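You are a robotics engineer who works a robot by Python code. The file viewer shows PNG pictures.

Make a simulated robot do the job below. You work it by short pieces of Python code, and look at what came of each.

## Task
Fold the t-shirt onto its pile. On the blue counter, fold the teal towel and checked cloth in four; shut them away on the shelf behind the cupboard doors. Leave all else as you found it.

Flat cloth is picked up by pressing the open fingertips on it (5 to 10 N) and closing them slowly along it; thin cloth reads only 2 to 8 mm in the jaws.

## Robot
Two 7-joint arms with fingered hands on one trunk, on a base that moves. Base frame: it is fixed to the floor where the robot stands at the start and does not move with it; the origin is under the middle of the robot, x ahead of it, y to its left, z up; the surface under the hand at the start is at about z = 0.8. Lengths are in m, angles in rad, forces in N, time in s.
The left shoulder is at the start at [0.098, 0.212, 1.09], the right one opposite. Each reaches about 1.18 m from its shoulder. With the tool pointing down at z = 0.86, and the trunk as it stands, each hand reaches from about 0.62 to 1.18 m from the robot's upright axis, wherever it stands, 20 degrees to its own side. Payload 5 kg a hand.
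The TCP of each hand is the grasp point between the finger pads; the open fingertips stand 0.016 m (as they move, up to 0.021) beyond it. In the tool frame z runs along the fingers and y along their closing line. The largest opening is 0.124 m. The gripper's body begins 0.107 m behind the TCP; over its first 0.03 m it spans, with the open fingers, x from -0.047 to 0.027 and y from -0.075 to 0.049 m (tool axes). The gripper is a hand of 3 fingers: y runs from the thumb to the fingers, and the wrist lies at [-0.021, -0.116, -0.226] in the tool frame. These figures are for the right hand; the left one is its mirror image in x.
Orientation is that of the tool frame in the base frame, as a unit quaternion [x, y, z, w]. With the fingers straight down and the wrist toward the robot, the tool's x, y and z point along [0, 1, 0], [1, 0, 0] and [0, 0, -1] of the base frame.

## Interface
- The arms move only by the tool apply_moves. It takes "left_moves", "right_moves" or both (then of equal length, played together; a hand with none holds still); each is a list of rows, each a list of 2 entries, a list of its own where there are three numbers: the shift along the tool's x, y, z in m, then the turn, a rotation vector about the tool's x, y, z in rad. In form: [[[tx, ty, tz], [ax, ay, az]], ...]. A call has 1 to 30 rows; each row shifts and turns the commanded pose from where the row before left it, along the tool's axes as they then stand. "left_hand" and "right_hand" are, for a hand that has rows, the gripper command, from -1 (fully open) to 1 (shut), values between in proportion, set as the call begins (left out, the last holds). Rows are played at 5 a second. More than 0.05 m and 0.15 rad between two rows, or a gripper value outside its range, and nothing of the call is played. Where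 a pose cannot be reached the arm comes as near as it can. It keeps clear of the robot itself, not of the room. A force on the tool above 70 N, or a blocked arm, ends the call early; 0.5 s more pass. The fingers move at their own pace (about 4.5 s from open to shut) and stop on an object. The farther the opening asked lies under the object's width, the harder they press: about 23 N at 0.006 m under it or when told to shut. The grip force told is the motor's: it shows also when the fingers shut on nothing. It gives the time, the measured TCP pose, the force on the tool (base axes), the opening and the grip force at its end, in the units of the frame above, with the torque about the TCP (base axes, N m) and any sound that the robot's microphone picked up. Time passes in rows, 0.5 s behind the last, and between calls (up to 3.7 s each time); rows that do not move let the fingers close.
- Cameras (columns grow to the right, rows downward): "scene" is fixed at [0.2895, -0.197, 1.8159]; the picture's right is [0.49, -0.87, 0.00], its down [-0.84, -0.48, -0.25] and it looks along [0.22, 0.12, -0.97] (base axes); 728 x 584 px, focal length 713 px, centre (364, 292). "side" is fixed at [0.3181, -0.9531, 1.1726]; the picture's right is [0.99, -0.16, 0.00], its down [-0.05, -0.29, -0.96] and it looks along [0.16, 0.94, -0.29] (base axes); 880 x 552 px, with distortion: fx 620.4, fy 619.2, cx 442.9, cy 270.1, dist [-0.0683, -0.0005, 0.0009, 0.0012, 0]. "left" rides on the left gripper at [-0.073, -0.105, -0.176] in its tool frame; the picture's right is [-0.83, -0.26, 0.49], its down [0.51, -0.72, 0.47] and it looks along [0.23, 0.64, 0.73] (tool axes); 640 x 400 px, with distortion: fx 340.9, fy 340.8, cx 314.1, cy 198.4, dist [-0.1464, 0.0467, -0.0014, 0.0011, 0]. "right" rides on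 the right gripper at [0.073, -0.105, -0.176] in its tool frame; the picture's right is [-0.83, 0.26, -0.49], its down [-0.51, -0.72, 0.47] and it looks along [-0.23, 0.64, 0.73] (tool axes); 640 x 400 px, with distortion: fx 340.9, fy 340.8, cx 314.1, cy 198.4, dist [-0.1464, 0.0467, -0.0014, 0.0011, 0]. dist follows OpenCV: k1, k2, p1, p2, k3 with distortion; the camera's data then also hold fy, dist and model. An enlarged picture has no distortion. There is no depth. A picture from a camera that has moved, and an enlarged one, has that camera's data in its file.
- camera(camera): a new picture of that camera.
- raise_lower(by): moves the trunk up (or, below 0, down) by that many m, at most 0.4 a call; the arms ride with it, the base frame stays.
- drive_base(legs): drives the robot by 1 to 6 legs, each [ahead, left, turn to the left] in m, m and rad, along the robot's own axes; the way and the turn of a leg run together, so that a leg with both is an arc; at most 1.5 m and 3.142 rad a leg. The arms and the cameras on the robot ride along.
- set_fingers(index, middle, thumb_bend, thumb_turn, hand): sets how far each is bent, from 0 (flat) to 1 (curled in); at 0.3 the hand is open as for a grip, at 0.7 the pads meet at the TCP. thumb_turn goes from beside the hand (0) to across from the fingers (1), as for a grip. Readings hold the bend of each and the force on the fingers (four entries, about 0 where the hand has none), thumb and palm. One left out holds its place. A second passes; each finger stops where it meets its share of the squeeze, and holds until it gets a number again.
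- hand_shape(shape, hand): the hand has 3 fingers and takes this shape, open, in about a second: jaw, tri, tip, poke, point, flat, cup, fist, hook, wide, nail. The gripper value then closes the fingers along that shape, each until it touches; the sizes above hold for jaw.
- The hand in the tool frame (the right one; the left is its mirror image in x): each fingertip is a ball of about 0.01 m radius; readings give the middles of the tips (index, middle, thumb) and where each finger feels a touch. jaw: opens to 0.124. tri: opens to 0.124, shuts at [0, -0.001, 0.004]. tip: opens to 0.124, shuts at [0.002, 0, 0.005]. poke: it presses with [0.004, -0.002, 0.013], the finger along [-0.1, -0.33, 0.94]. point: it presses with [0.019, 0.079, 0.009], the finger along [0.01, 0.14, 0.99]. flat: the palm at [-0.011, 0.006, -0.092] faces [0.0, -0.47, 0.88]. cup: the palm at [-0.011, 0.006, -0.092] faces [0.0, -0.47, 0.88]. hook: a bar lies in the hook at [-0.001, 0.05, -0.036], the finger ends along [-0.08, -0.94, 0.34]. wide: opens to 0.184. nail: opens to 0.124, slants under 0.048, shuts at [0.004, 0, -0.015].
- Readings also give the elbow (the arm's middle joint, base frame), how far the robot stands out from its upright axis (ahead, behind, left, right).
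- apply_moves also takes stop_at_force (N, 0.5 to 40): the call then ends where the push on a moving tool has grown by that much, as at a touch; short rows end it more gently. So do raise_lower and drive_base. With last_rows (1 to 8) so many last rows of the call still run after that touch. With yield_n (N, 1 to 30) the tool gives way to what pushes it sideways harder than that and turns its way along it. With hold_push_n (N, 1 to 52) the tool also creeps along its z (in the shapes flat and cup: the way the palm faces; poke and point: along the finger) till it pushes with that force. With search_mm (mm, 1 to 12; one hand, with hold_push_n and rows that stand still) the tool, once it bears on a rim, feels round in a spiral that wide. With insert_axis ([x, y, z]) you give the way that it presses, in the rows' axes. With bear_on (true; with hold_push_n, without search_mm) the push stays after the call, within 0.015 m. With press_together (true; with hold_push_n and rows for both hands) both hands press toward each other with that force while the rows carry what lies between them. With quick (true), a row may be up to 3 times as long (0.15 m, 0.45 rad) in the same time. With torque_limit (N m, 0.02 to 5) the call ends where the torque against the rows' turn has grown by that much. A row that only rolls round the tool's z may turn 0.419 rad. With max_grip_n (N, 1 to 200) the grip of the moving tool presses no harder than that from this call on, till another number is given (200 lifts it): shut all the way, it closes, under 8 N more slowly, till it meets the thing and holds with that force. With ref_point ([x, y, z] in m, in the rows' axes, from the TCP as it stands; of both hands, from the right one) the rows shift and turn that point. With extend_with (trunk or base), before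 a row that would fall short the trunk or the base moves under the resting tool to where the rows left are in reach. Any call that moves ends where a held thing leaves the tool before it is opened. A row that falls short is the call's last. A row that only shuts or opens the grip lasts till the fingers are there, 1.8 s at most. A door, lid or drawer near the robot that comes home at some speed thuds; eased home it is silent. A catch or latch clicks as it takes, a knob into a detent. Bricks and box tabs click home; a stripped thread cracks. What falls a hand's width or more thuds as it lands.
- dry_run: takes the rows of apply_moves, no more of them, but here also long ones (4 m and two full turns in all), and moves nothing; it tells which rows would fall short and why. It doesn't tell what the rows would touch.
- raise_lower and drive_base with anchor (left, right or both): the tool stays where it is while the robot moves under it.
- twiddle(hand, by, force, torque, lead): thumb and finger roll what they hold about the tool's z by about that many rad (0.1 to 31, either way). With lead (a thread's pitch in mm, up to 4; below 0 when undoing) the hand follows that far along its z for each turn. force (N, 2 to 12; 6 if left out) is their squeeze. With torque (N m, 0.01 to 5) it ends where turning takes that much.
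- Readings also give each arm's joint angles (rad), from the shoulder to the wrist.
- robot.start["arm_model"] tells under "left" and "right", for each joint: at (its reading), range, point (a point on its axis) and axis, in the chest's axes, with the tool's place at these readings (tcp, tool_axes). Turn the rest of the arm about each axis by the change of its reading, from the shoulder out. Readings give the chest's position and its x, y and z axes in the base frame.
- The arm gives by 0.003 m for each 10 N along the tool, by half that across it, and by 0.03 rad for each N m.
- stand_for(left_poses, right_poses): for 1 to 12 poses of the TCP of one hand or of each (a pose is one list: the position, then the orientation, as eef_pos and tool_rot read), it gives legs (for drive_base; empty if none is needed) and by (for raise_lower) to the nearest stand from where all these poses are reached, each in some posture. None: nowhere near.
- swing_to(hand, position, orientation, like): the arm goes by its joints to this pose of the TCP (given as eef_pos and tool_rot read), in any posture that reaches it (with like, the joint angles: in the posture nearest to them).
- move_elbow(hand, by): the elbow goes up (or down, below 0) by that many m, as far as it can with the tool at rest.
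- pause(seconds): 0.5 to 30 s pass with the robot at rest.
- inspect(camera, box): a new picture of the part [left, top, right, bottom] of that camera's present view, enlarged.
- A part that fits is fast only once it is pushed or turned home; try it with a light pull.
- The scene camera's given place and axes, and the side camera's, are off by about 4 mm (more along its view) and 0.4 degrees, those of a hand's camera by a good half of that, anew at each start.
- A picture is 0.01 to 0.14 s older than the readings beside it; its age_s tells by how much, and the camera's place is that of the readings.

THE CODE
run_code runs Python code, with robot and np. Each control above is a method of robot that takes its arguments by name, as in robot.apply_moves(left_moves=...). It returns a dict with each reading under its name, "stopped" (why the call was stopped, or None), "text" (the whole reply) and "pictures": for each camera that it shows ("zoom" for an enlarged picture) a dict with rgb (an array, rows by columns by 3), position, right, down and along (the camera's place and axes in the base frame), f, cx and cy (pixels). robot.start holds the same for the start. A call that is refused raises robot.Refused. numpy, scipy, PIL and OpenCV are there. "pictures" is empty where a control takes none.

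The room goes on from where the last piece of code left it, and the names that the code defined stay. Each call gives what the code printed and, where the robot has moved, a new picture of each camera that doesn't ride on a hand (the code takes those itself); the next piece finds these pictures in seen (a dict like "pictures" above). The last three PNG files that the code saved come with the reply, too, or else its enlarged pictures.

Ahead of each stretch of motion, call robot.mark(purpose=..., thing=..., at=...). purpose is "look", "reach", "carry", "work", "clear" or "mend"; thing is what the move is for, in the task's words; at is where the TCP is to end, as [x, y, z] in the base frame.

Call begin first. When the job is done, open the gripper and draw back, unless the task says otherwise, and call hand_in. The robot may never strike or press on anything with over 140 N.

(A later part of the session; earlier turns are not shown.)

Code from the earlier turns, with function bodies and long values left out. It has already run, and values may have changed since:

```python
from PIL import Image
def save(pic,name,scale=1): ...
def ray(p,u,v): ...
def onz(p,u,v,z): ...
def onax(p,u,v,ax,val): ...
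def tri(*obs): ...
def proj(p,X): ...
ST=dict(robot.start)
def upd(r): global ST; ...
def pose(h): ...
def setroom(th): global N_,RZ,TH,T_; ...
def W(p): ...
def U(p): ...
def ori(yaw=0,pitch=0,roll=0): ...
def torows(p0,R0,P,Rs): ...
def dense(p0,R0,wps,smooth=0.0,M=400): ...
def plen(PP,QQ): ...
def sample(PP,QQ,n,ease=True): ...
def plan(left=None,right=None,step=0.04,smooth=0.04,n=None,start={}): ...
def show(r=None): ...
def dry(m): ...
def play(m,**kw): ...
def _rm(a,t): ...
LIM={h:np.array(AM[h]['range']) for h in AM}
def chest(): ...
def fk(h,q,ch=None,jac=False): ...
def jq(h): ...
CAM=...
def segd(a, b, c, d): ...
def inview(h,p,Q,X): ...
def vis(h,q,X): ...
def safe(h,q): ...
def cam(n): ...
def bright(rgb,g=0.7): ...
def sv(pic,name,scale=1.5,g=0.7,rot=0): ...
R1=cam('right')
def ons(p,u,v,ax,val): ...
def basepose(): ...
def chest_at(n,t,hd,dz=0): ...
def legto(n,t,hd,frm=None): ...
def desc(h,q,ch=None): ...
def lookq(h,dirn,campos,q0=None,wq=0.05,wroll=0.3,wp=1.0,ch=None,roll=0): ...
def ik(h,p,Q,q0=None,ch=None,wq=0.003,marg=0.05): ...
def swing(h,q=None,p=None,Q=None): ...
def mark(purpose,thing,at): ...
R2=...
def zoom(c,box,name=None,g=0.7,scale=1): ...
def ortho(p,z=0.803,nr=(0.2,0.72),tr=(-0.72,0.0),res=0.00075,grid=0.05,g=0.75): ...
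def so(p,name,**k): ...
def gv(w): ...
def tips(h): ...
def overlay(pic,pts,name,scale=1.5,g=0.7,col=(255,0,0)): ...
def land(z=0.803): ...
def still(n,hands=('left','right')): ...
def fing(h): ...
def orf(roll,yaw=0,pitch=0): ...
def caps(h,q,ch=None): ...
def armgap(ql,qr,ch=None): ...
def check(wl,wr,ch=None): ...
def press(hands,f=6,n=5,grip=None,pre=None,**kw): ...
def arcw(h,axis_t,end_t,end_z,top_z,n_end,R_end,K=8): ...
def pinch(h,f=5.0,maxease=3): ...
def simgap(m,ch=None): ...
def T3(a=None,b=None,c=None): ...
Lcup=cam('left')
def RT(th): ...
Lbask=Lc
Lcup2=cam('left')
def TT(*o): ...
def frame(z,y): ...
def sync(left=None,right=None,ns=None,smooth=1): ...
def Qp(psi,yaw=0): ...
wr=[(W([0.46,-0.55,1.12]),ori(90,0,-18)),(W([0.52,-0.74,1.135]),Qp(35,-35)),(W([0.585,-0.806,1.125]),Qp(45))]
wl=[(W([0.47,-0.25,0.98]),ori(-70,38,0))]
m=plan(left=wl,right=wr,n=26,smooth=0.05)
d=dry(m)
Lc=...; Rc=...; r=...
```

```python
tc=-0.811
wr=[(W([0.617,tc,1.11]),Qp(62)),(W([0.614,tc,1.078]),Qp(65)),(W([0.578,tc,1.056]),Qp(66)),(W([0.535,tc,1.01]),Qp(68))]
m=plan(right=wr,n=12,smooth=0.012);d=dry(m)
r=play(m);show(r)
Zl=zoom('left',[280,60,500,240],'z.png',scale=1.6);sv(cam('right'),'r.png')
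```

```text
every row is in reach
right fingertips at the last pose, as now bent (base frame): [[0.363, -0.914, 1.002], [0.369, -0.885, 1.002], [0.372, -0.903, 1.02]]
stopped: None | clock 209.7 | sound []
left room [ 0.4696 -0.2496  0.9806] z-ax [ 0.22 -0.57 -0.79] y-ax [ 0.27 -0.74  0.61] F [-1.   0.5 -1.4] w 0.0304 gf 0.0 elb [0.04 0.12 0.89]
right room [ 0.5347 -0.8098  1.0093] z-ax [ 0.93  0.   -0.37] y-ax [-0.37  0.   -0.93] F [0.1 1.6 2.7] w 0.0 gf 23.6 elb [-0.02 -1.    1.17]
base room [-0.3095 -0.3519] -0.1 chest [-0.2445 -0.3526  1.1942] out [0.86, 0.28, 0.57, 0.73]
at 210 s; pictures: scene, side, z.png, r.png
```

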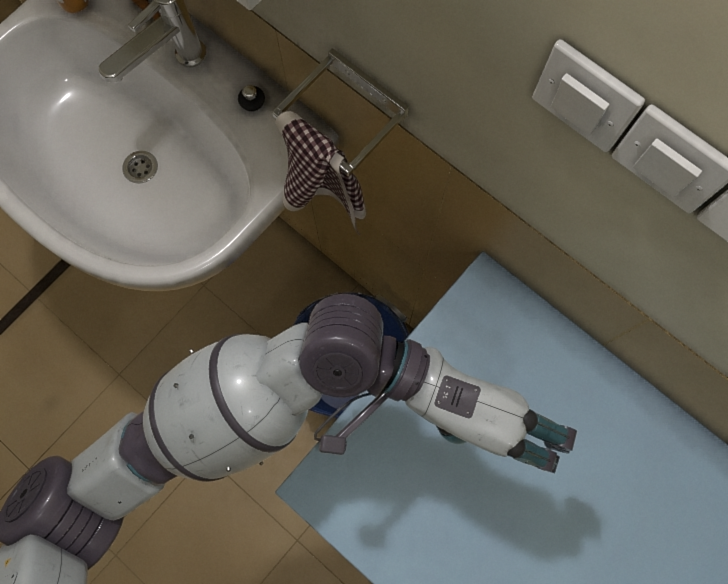

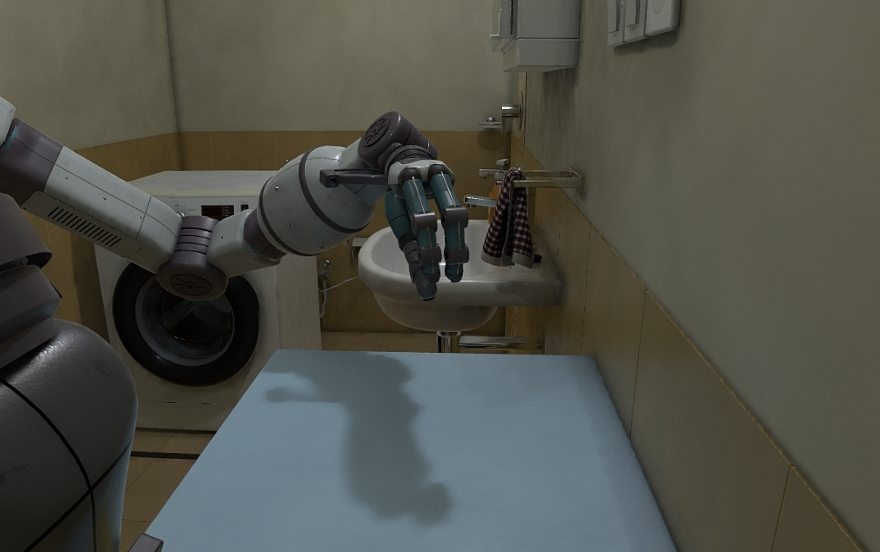

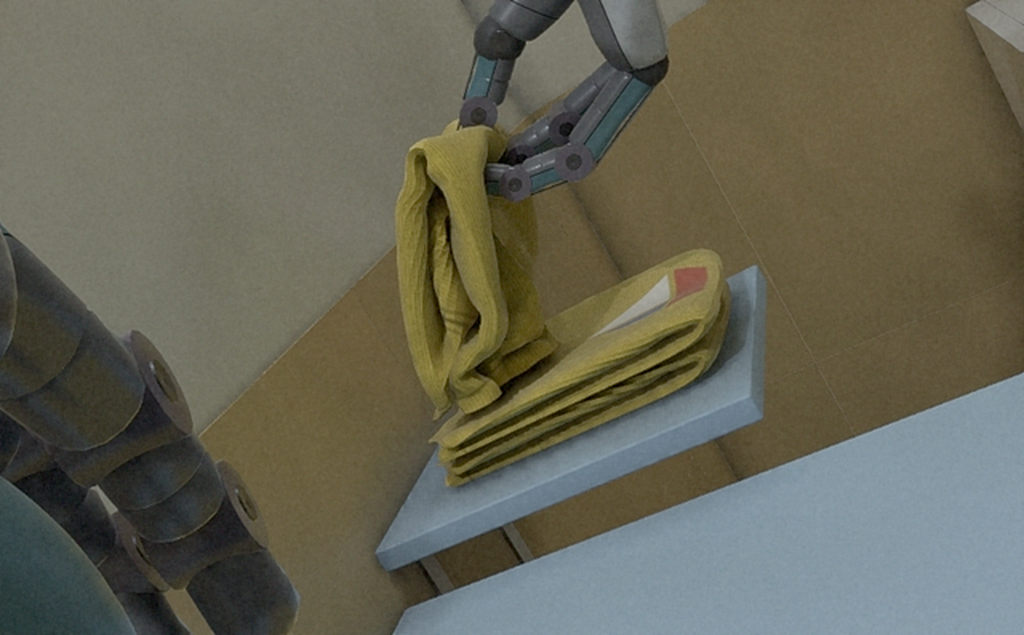

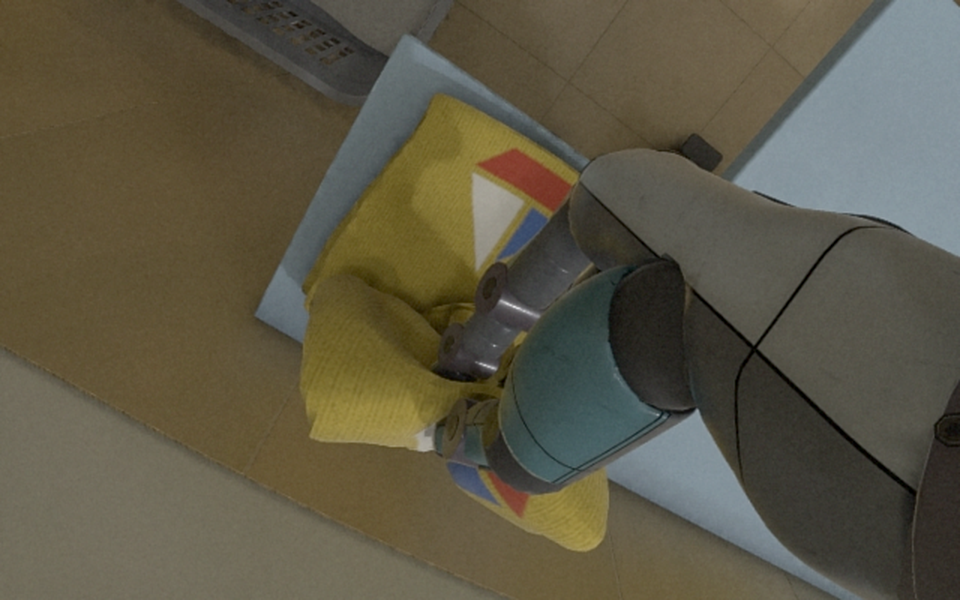

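```python
p=cam('left'); sv(p,'a.png',2)
p2=cam('side'); sv(p2,'b.png',1)
print(U(pose('right')[0]),U(pose('left')[0]))
print(ST.keys())
```

```text
[ 0.5347 -0.8098  1.0093] [ 0.4696 -0.2496  0.9806]
dict_keys(['stopped', 'text', 'clock', 'left_eef_pos', 'left_tool_rot', 'left_ft_force', 'left_ft_torque', 'left_grip_width', 'left_finger_force', 'left_shape', 'left_bend', 'left_finger forces', 'left_fingertips', 'left_joint angles', 'left_elbow', 'right_eef_pos', 'right_tool_rot', 'right_ft_force', 'right_ft_torque', 'right_grip_width', 'right_finger_force', 'right_shape', 'right_bend', 'right_finger forces', 'right_fingertips', 'right_joint angles', 'right_elbow', 'trunk travel left (down, up)', 'robot x, y, heading', 'stands out', 'chest position', 'chest axes', 'pictures', 'arm_model', "left joints allow a turn about the tool's z of", "right joints allow a turn about the tool's z of", 'left_mean force', 'right_mean force', 'left_touch', 'right_touch', 'stopped in row 4 (right hand)'])
at 210 s; pictures: a.png, b.png
```

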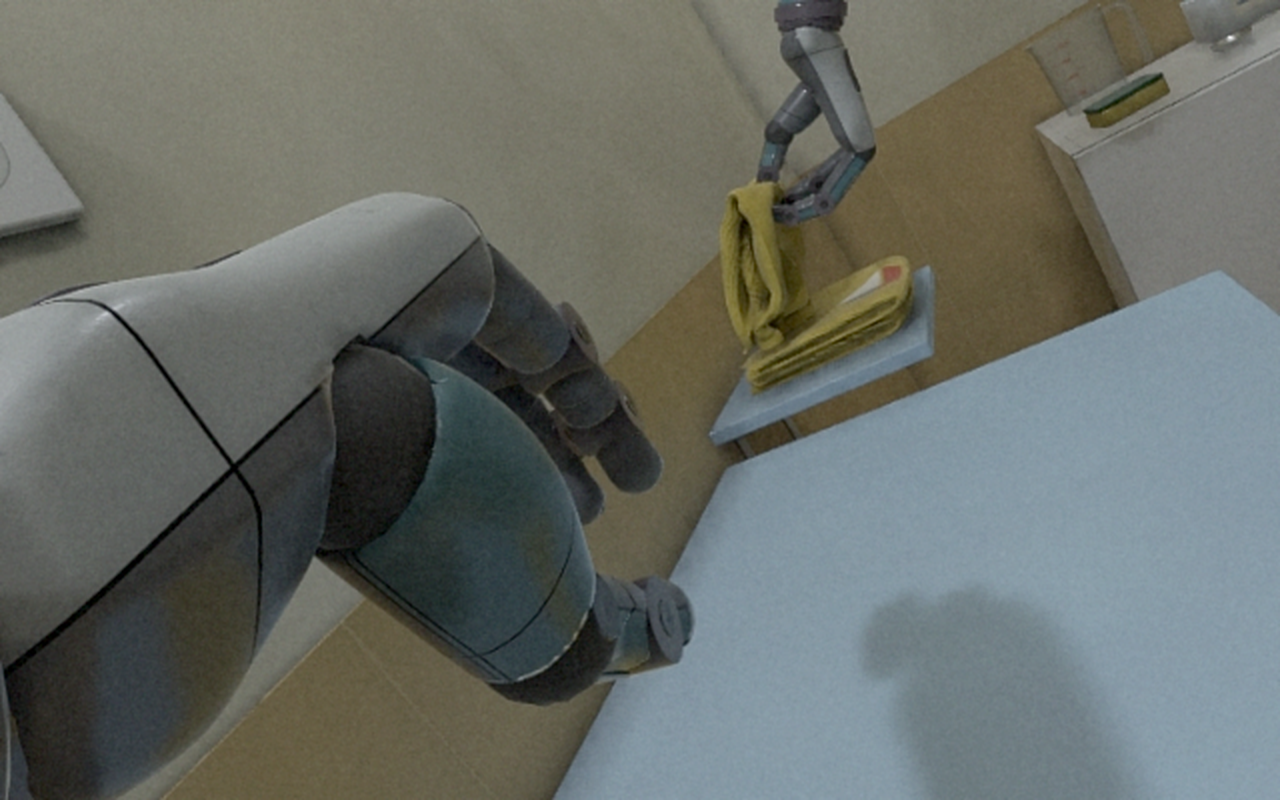

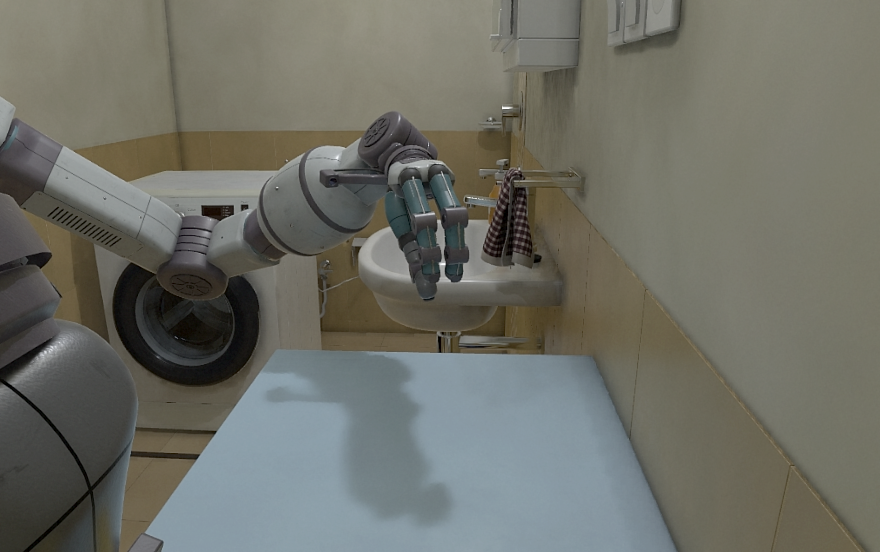

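```python
z=zoom('left',[300,60,500,230],'a.png')
```

```text
at 210 s; pictures: a.png
```

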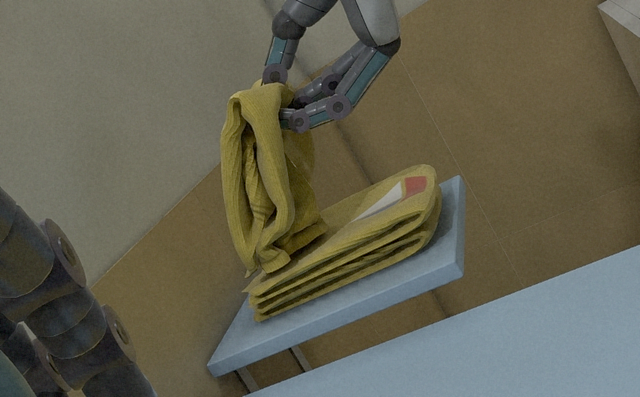

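```python
m=plan(right=[(W([0.500,-0.811,0.962]),Qp(70)),(W([0.478,-0.811,0.928]),Qp(72))],step=0.018,smooth=0.02)
dry(m)
mark('carry','t-shirt',W([0.478,-0.811,0.928]))
r=play(m);show(r)
z=zoom('left',[300,60,500,230],'a.png',scale=1.5)
p=cam('right');sv(p,'b.png',1.5)
```

```text
every row is in reach
right fingertips at the last pose, as now bent (base frame): [[0.308, -0.904, 0.921], [0.314, -0.875, 0.921], [0.315, -0.893, 0.94]]
stopped: None | clock 212.0 | sound []
left room [ 0.4698 -0.2494  0.9805] z-ax [ 0.22 -0.57 -0.79] y-ax [ 0.28 -0.74  0.61] F [-1.2  0.9 -1.4] w 0.0304 gf 0.0 elb [0.04 0.12 0.89]
right room [ 0.4778 -0.8118  0.9281] z-ax [ 0.95 -0.01 -0.31] y-ax [-0.31 -0.   -0.95] F [0.3 1.6 3.2] w 0.0 gf 23.3 elb [-0.08 -1.02  1.15]
base room [-0.3095 -0.3519] -0.1 chest [-0.2443 -0.3523  1.1942] out [0.82, 0.28, 0.57, 0.75]
at 213 s; pictures: scene, side, a.png, b.png
```

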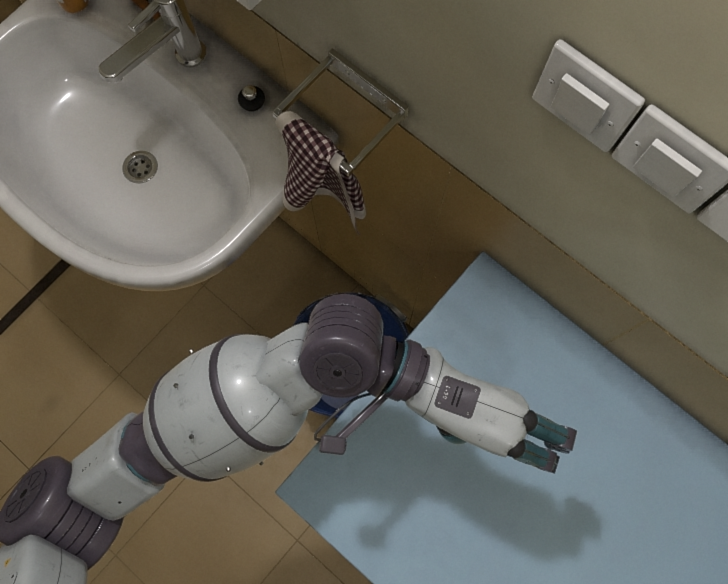

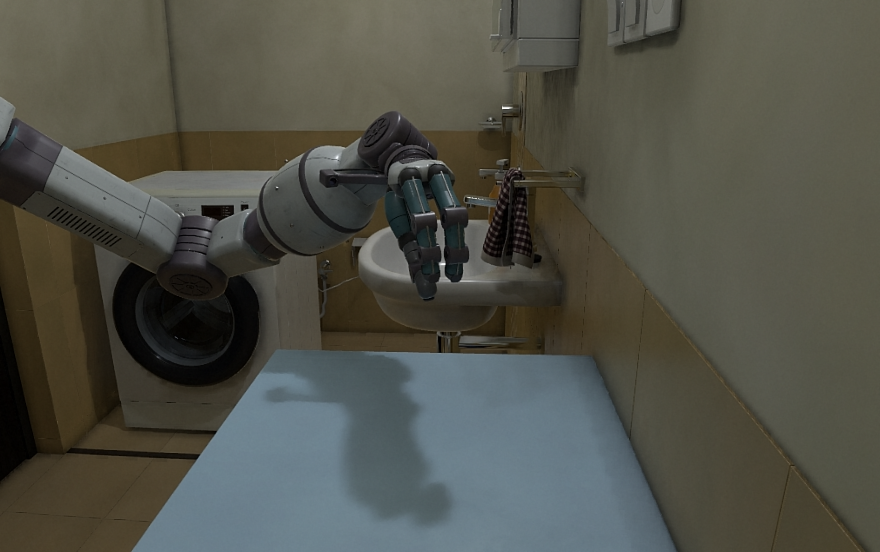

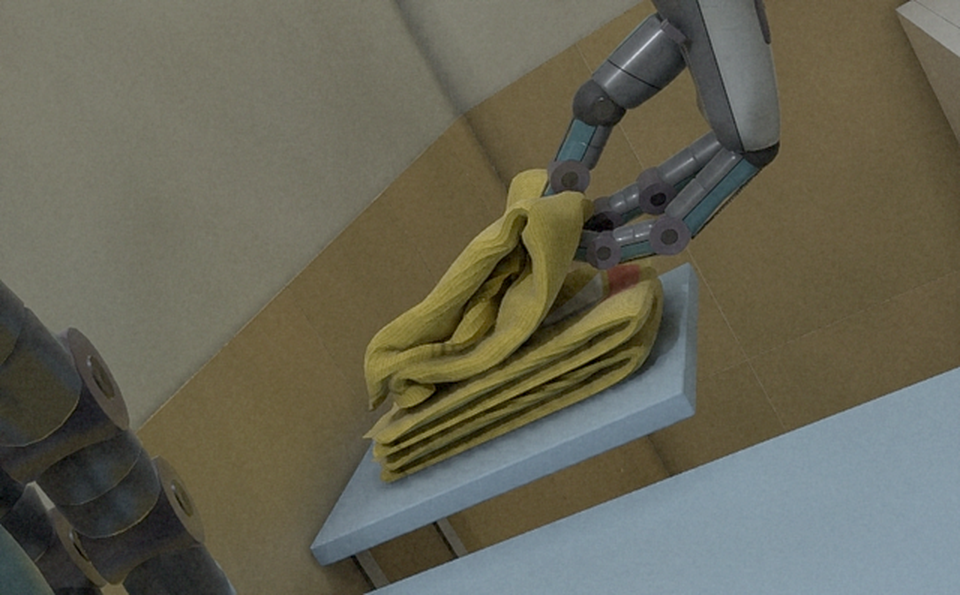

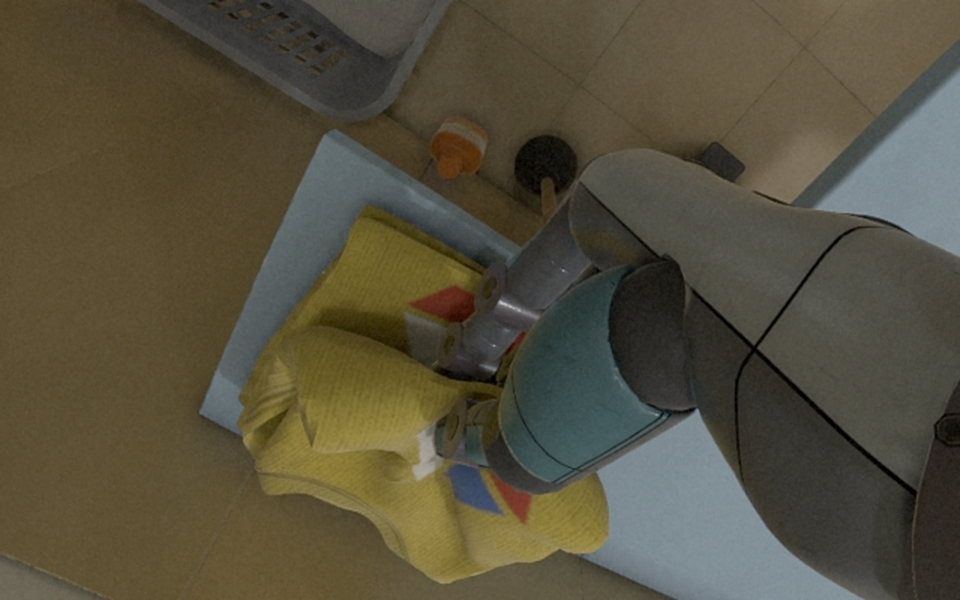

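```python
Ra=cam('right');La=zoom('left',[320,90,480,220],'a.png',scale=1.5)
so(Ra,'b.png',z=0.885,nr=(0.38,0.72),tr=(-1.0,-0.62),res=0.0005)
so(Ra,'c.png',z=0.925,nr=(0.38,0.72),tr=(-1.0,-0.62),res=0.0005)
print(U(Ra['position']),U(La['position']))
```

```text
[ 0.3422 -0.8828  1.0812] [ 0.335  -0.0964  1.056 ]
at 213 s; pictures: a.png, b.png, c.png
```

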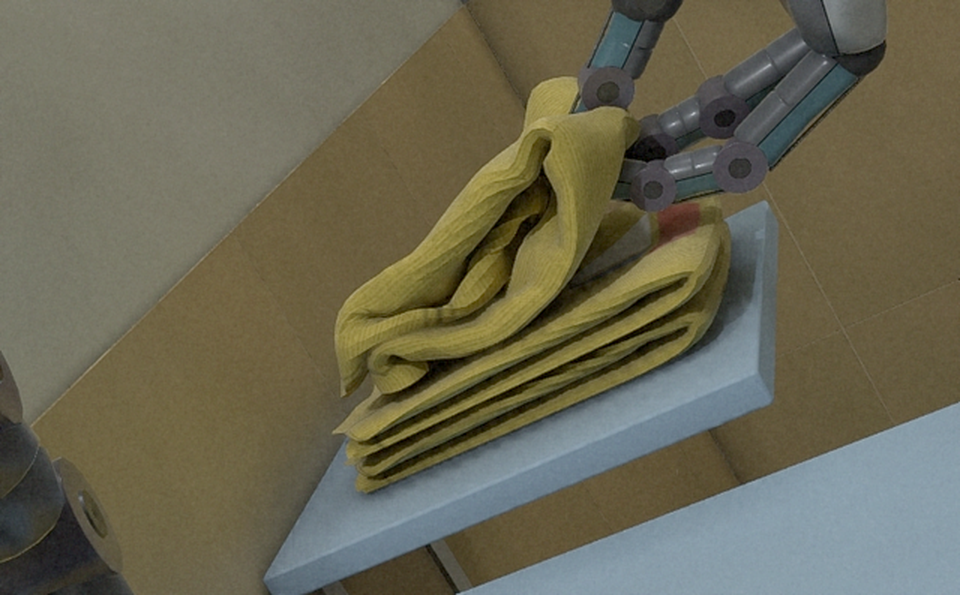

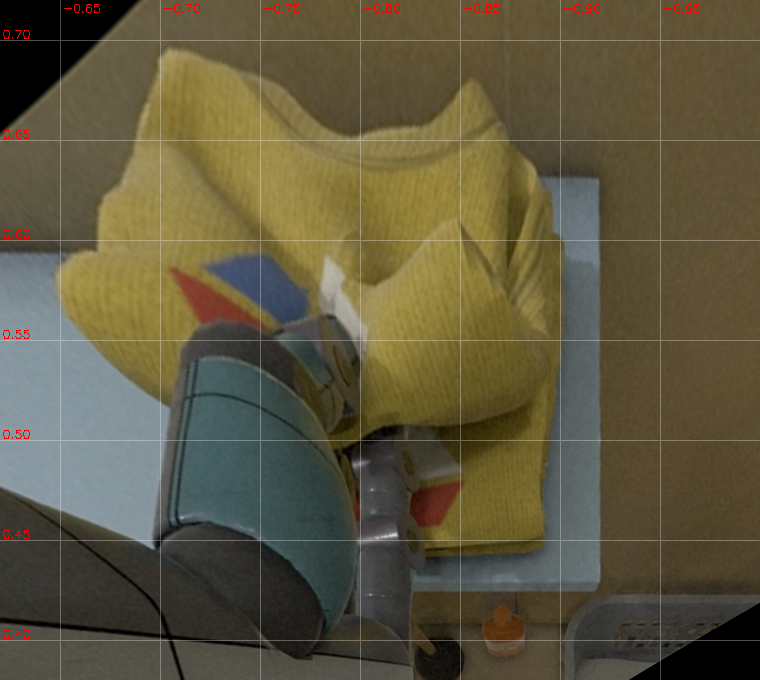

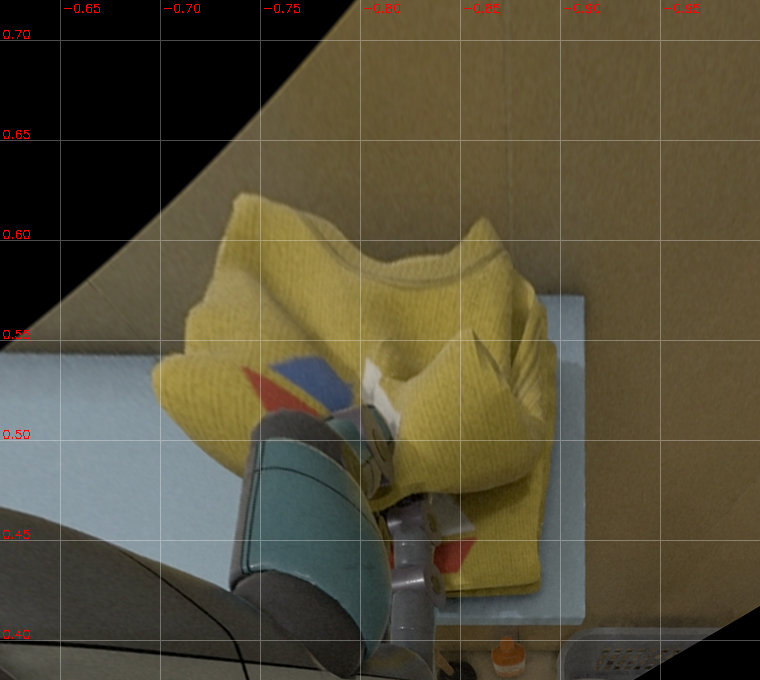

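```python
mark('clear','t-shirt',W([0.385,-0.811,0.965]))
m=sync(right=[(W([0.476,-0.811,0.933]),Qp(72)),(W([0.470,-0.811,0.937]),Qp(72))],ns=[3,3],smooth=0)
r=play(m,right_hand=gv(0.034));show(r)
z=zoom('left',[320,90,480,220],'a.png',scale=1.5)
p=cam('right');sv(p,'b.png',1.5)
```

```text
stopped: None | clock 214.3 | sound []
left room [ 0.4696 -0.2494  0.9805] z-ax [ 0.22 -0.57 -0.79] y-ax [ 0.27 -0.74  0.61] F [-1.1  0.7 -1.3] w 0.0304 gf 0.0 elb [0.04 0.12 0.89]
right room [ 0.4699 -0.8106  0.9363] z-ax [ 0.95  0.   -0.3 ] y-ax [-0.3   0.   -0.95] F [0.3 1.4 3. ] w 0.0364 gf 0.0 elb [-0.09 -1.02  1.15]
base room [-0.3095 -0.3519] -0.1 chest [-0.2443 -0.3523  1.1942] out [0.82, 0.28, 0.57, 0.75]
at 214 s; pictures: scene, side, a.png, b.png
```

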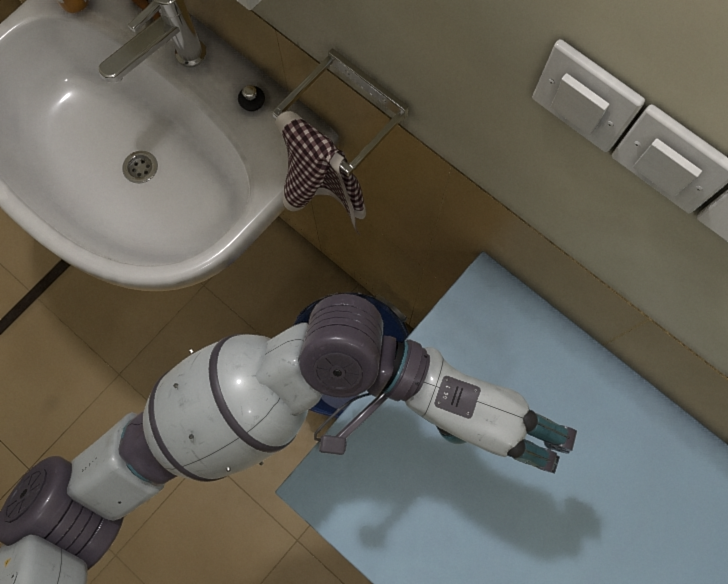

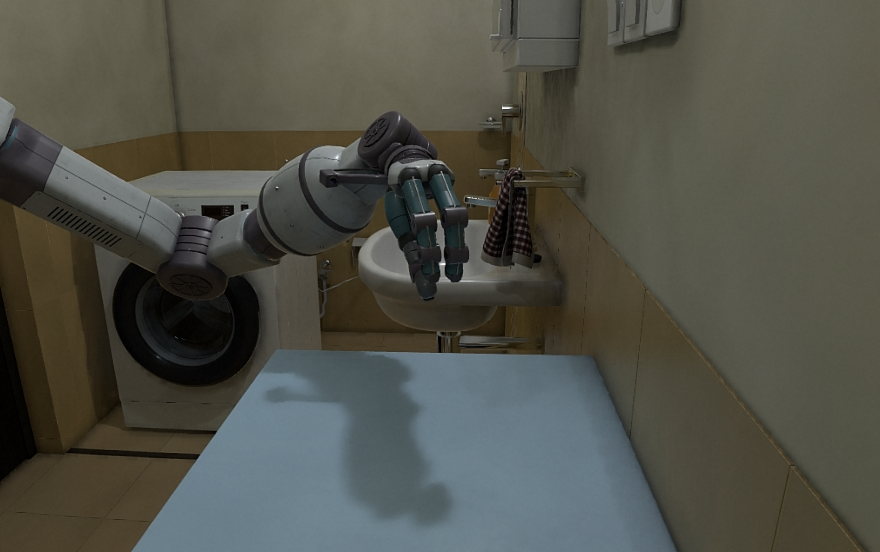

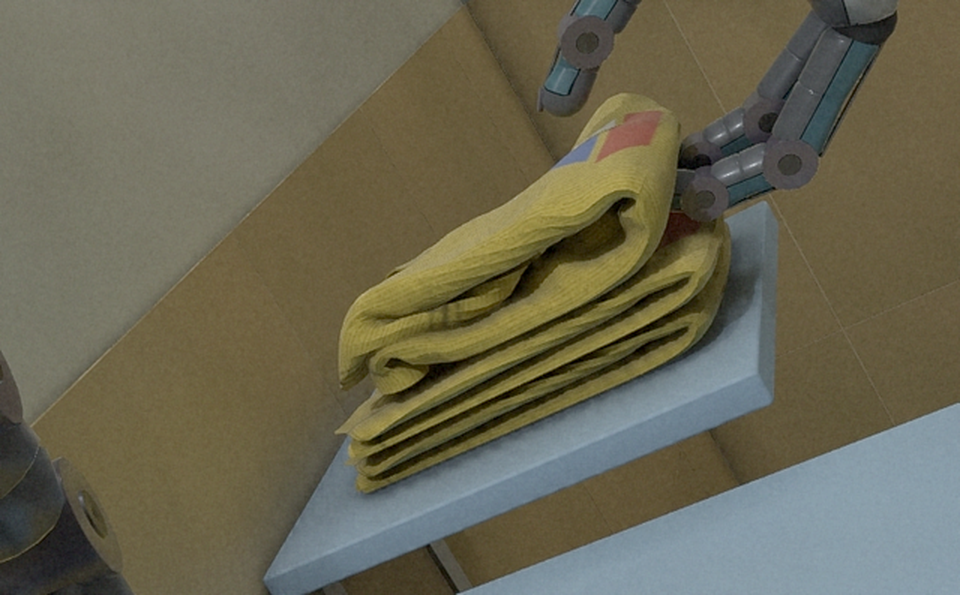

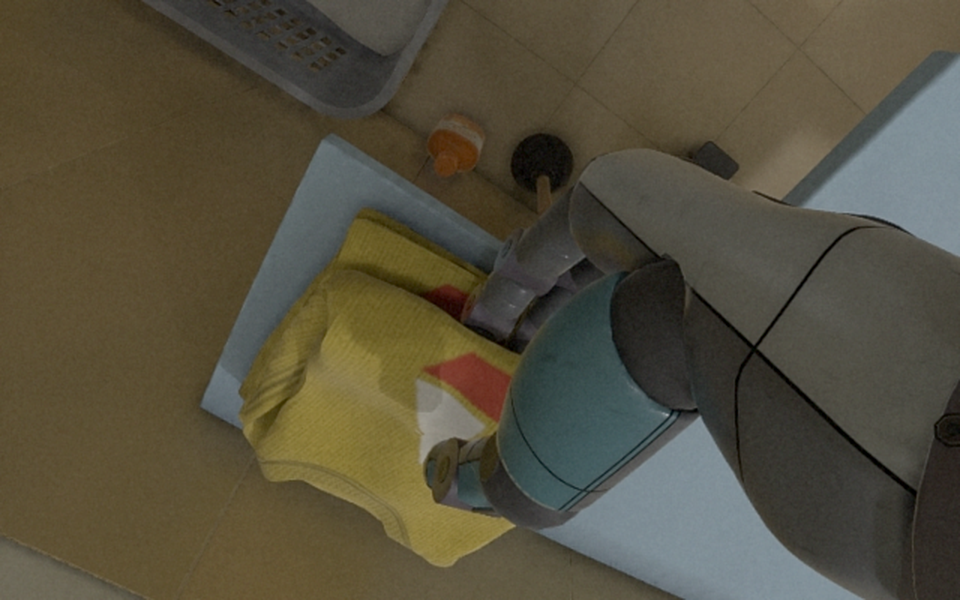

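```python
m=plan(right=[(W([0.415,-0.811,0.935]),Qp(72)),(W([0.385,-0.811,0.985]),Qp(62))],step=0.022,smooth=0.02)
dry(m)
mark('clear','t-shirt',W([0.385,-0.811,0.985]))
r=play(m);show(r)
La=zoom('left',[320,90,480,220],'a.png',scale=1.5)
Ra=cam('right');sv(Ra,'b.png',1.5)
so(Ra,'c.png',z=0.92,nr=(0.38,0.72),tr=(-1.0,-0.62),res=0.0005)
```

```text
every row is in reach
right fingertips at the last pose, as now bent (base frame): [[0.207, -0.879, 0.959], [0.211, -0.855, 0.958], [0.232, -0.875, 1.009]]
stopped: None | clock 216.4 | sound []
left room [ 0.4698 -0.2493  0.9803] z-ax [ 0.22 -0.57 -0.79] y-ax [ 0.28 -0.74  0.61] F [-1.   0.6 -1.3] w 0.0304 gf 0.0 elb [0.04 0.12 0.89]
right room [ 0.3851 -0.8108  0.9853] z-ax [ 0.88 -0.   -0.47] y-ax [-0.47 -0.   -0.88] F [-0.4  1.4  2.6] w 0.0351 gf 0.2 elb [-0.13 -1.03  1.18]
base room [-0.3095 -0.3519] -0.1 chest [-0.245  -0.3525  1.1974] out [0.82, 0.28, 0.57, 0.76]
at 216 s; pictures: scene, side, a.png, b.png, c.png
```

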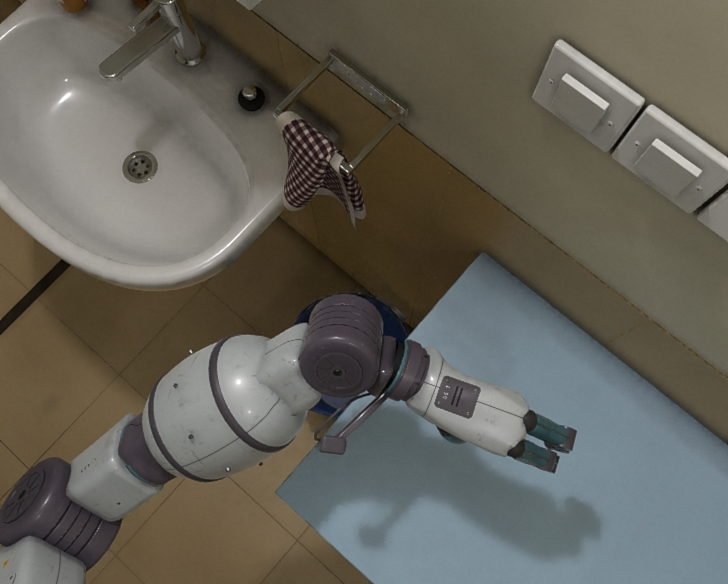

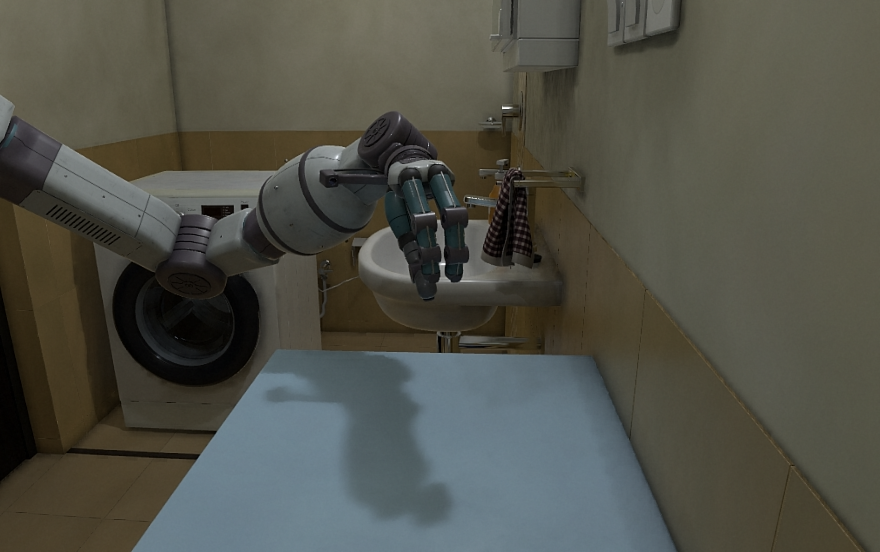

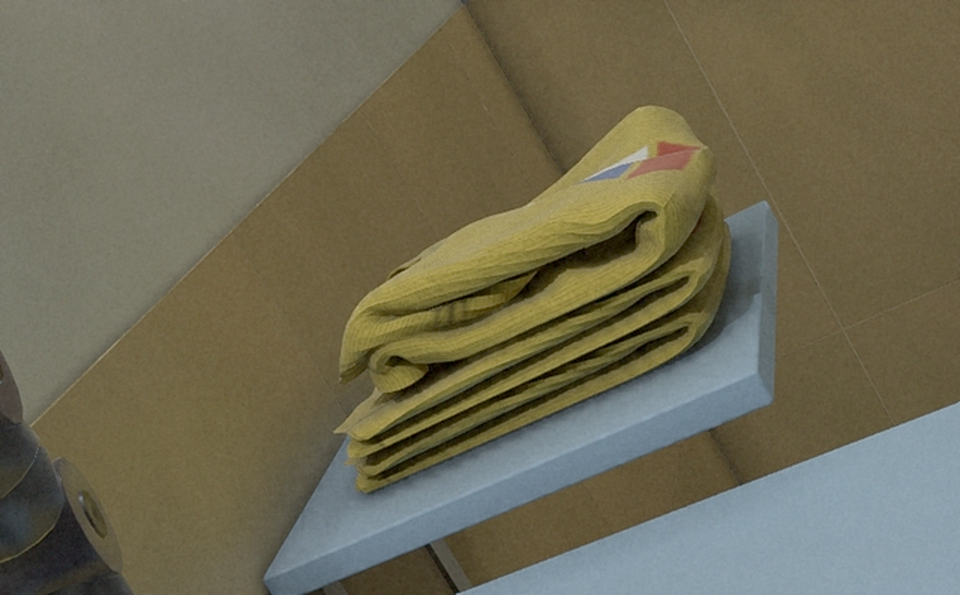

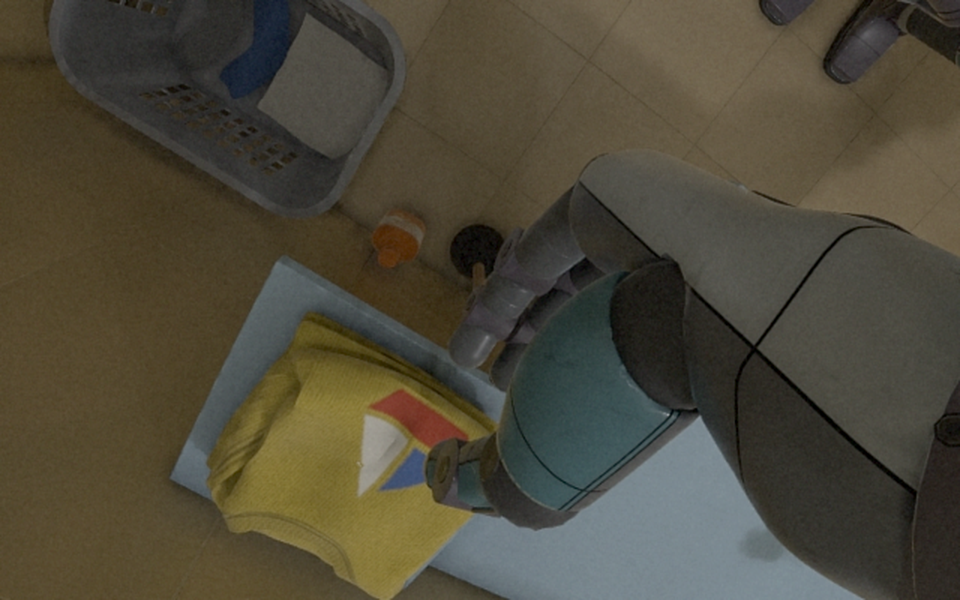

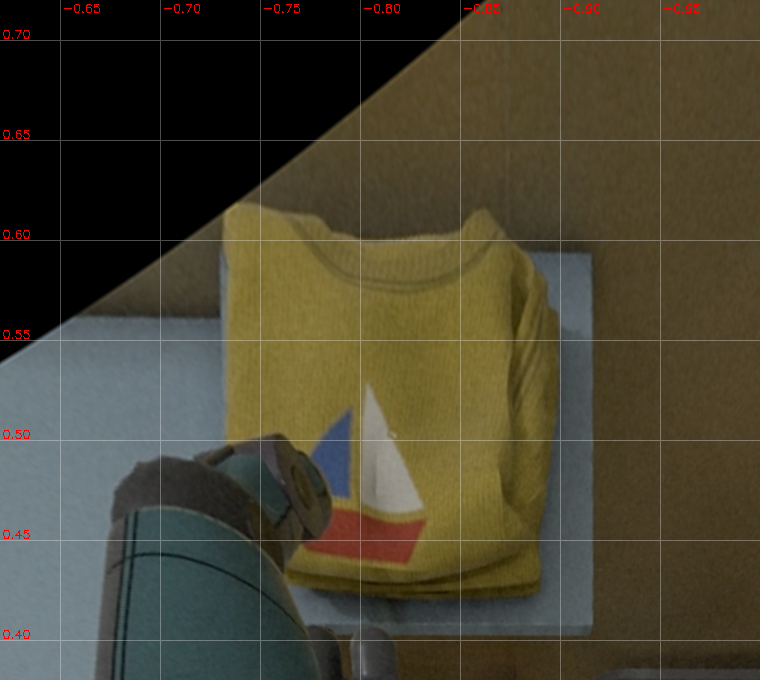

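```python
for nm,(u,v),t in [('bump',(650,105),-0.87),('left top',(560,215),-0.745),('left top back',(400,280),-0.745),('pile top',(560,320),-0.745),('shelf',(520,470),-0.70)]:
    print(nm,ons(La,u/1.5,v/1.5,1,t))
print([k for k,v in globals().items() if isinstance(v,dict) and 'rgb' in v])
sv(R1,'a.png',2)
print(U(R1['position']),U(R1['along']))
sv(Lcup,'b.png',2);sv(R2,'c.png',2)
print(jq('left'),jq('right'))
```

```text
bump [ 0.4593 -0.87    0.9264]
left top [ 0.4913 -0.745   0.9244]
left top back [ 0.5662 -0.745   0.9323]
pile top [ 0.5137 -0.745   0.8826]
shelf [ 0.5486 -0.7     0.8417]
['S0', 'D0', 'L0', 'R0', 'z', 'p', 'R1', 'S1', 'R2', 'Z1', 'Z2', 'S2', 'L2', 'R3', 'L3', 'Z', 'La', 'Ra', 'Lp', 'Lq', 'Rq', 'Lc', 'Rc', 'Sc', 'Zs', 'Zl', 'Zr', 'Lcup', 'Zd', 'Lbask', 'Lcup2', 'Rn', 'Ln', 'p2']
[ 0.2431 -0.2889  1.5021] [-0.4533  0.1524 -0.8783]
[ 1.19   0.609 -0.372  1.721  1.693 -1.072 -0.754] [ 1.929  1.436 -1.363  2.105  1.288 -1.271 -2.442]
at 216 s; pictures: a.png, b.png, c.png
```

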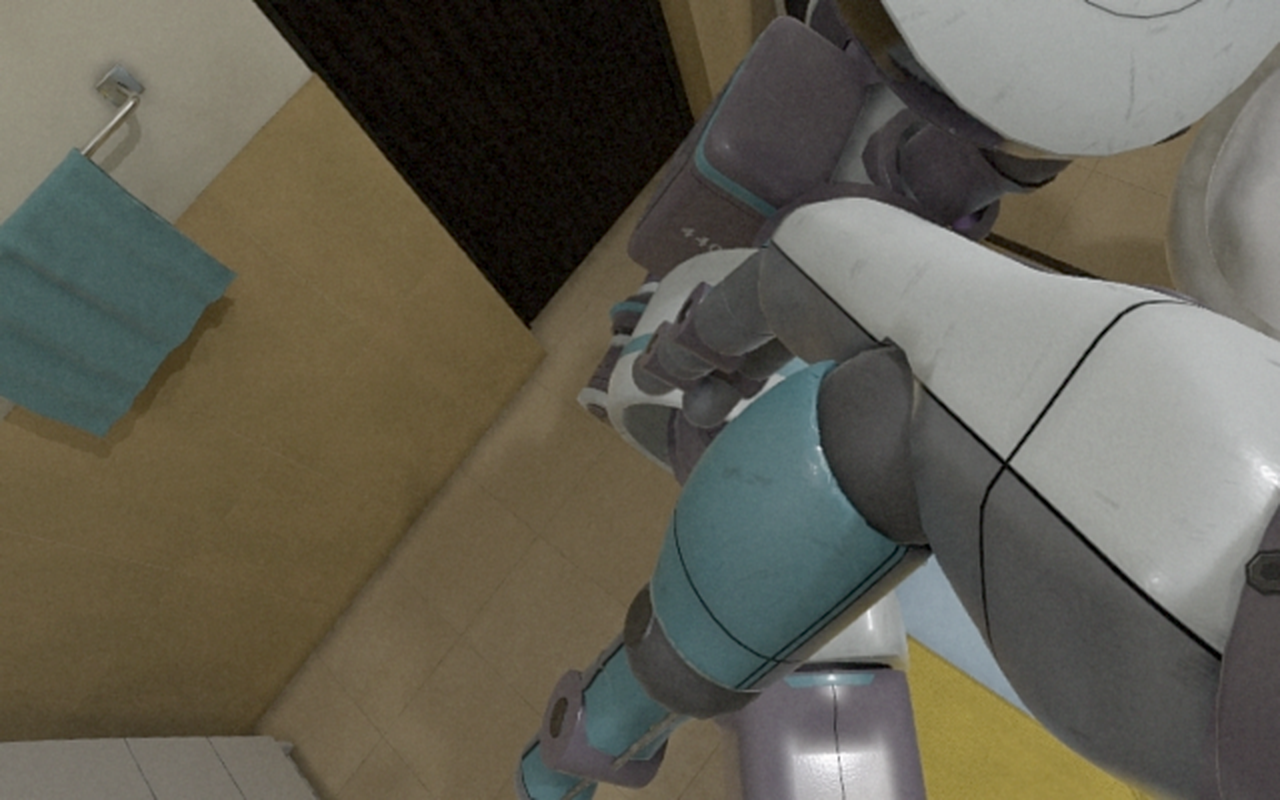

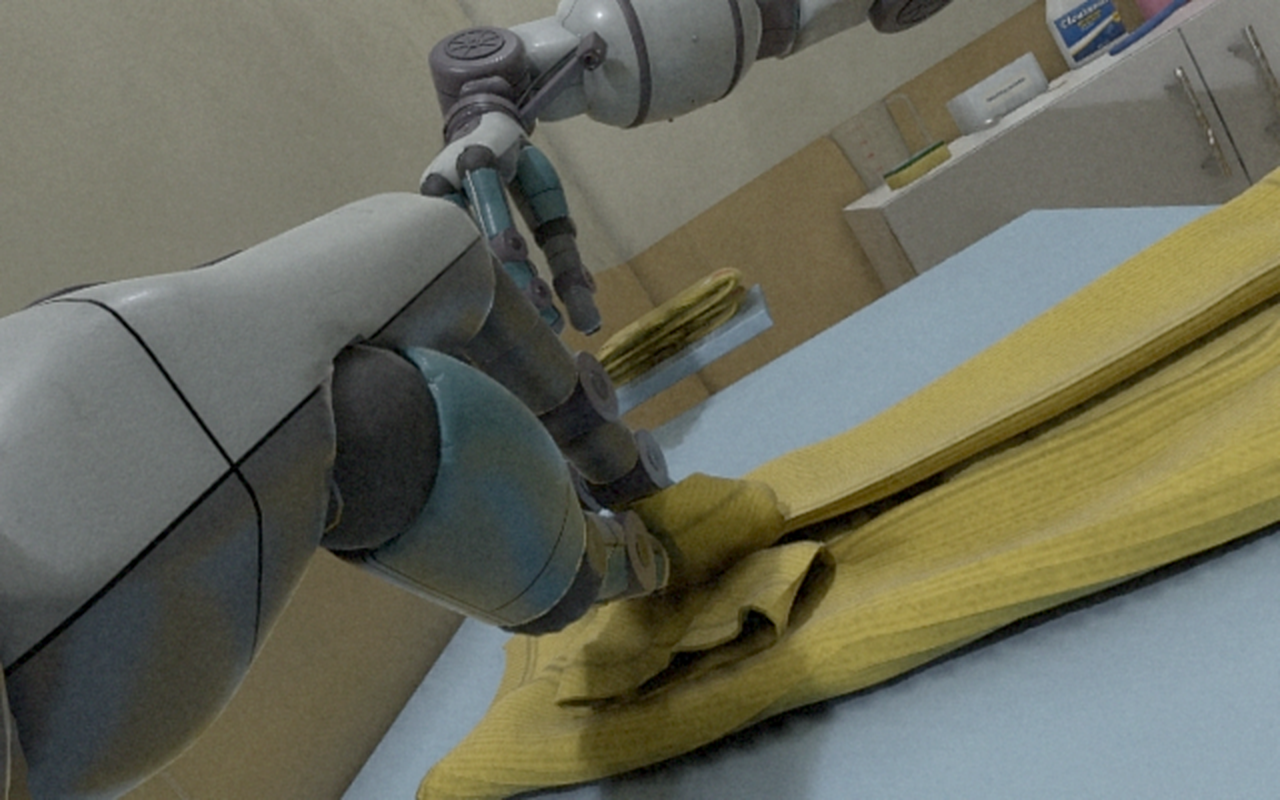

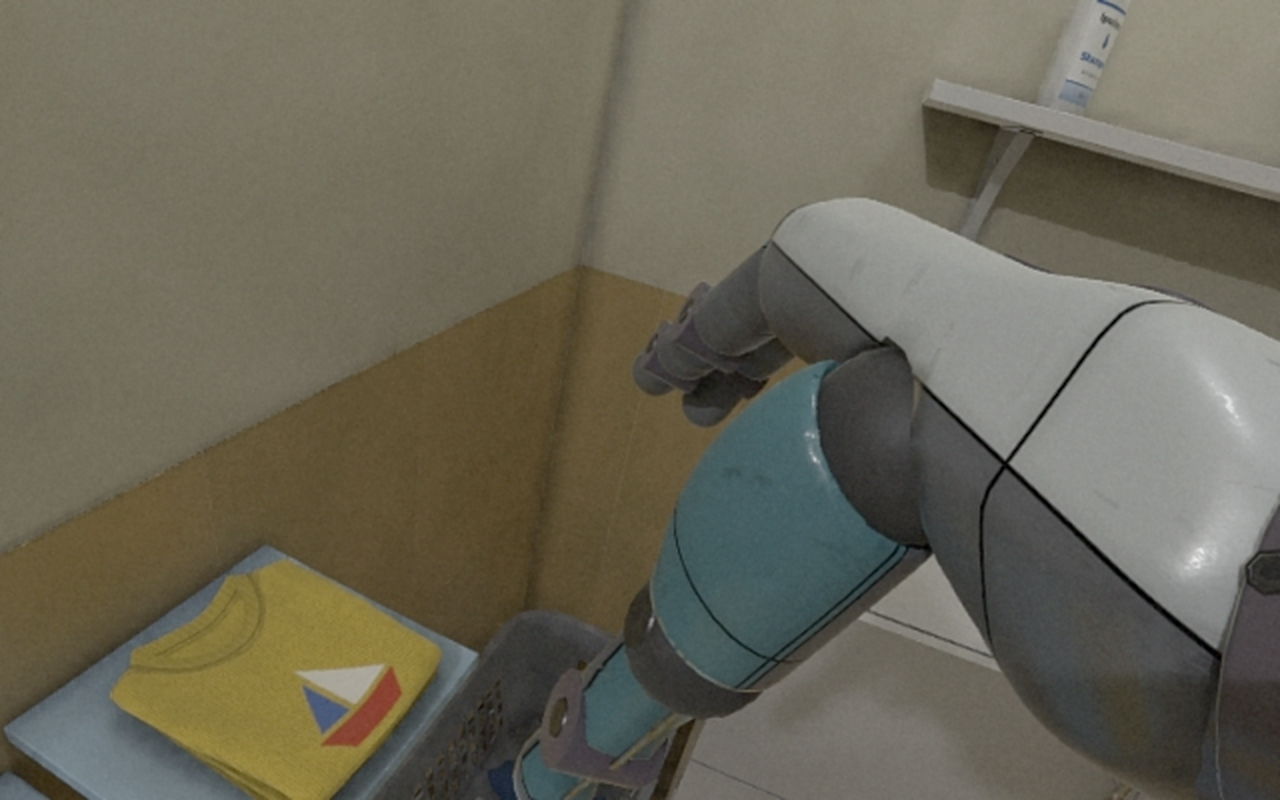

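```python
print(LIM)
print(CAM)
for nm,(u,v) in dict(topL=(77,150),botL=(235,274),botR=(103,436),barend=(135,98),plate=(118,85),edgeR=(0,397)).items():
    print(nm,[ons(R1,u/2,v/2,0,n).round(3) for n in (-0.71,-0.74,-0.79)])
im=Image.fromarray(bright(R1['rgb'],0.7)).crop((0,20,160,240)).resize((960,1320),Image.BICUBIC);im.save('a.png')
sv(Lbask,'b.png',1.6);sv(Lcup2,'c.png',1.6)
```

```text
{'left': array([[-1.1519,  2.9671],
       [-0.4014,  2.5656],
       [-2.5656,  2.5656],
       [ 0.0349,  2.5133],
       [-2.8623,  2.8623],
       [-2.0071,  2.0071],
       [-3.002 ,  3.002 ]]), 'right': array([[-1.1519,  2.9671],
       [-0.4014,  2.5656],
       [-2.5656,  2.5656],
       [ 0.0349,  2.5133],
       [-2.8623,  2.8623],
       [-2.0071,  2.0071],
       [-3.002 ,  3.002 ]])}
{'left': {'p': array([-0.073, -0.105, -0.176]), 'r': array([-0.83, -0.26,  0.49]), 'd': array([ 0.51, -0.72,  0.47]), 'a': array([0.23, 0.64, 0.73])}, 'right': {'p': array([ 0.073, -0.105, -0.176]), 'r': array([-0.83,  0.26, -0.49]), 'd': array([-0.51, -0.72,  0.47]), 'a': array([-0.23,  0.64,  0.73])}}
topL [array([-0.71, -0.35,  1.16]), array([-0.74 , -0.352,  1.149]), array([-0.79 , -0.355,  1.131])]
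botL [array([-0.71 , -0.357,  0.896]), array([-0.74 , -0.36 ,  0.877]), array([-0.79 , -0.363,  0.845])]
botR [array([-0.71 , -0.662,  0.891]), array([-0.74 , -0.674,  0.872]), array([-0.79 , -0.694,  0.84 ])]
barend [array([-0.71 , -0.259,  1.154]), array([-0.74 , -0.258,  1.143]), array([-0.79 , -0.257,  1.124])]
plate [array([-0.71 , -0.261,  1.176]), array([-0.74 , -0.26 ,  1.166]), array([-0.79 , -0.258,  1.148])]
edgeR [array([-0.71 , -0.663,  1.038]), array([-0.74 , -0.675,  1.023]), array([-0.79 , -0.695,  0.999])]
at 216 s; pictures: a.png, b.png, c.png
```

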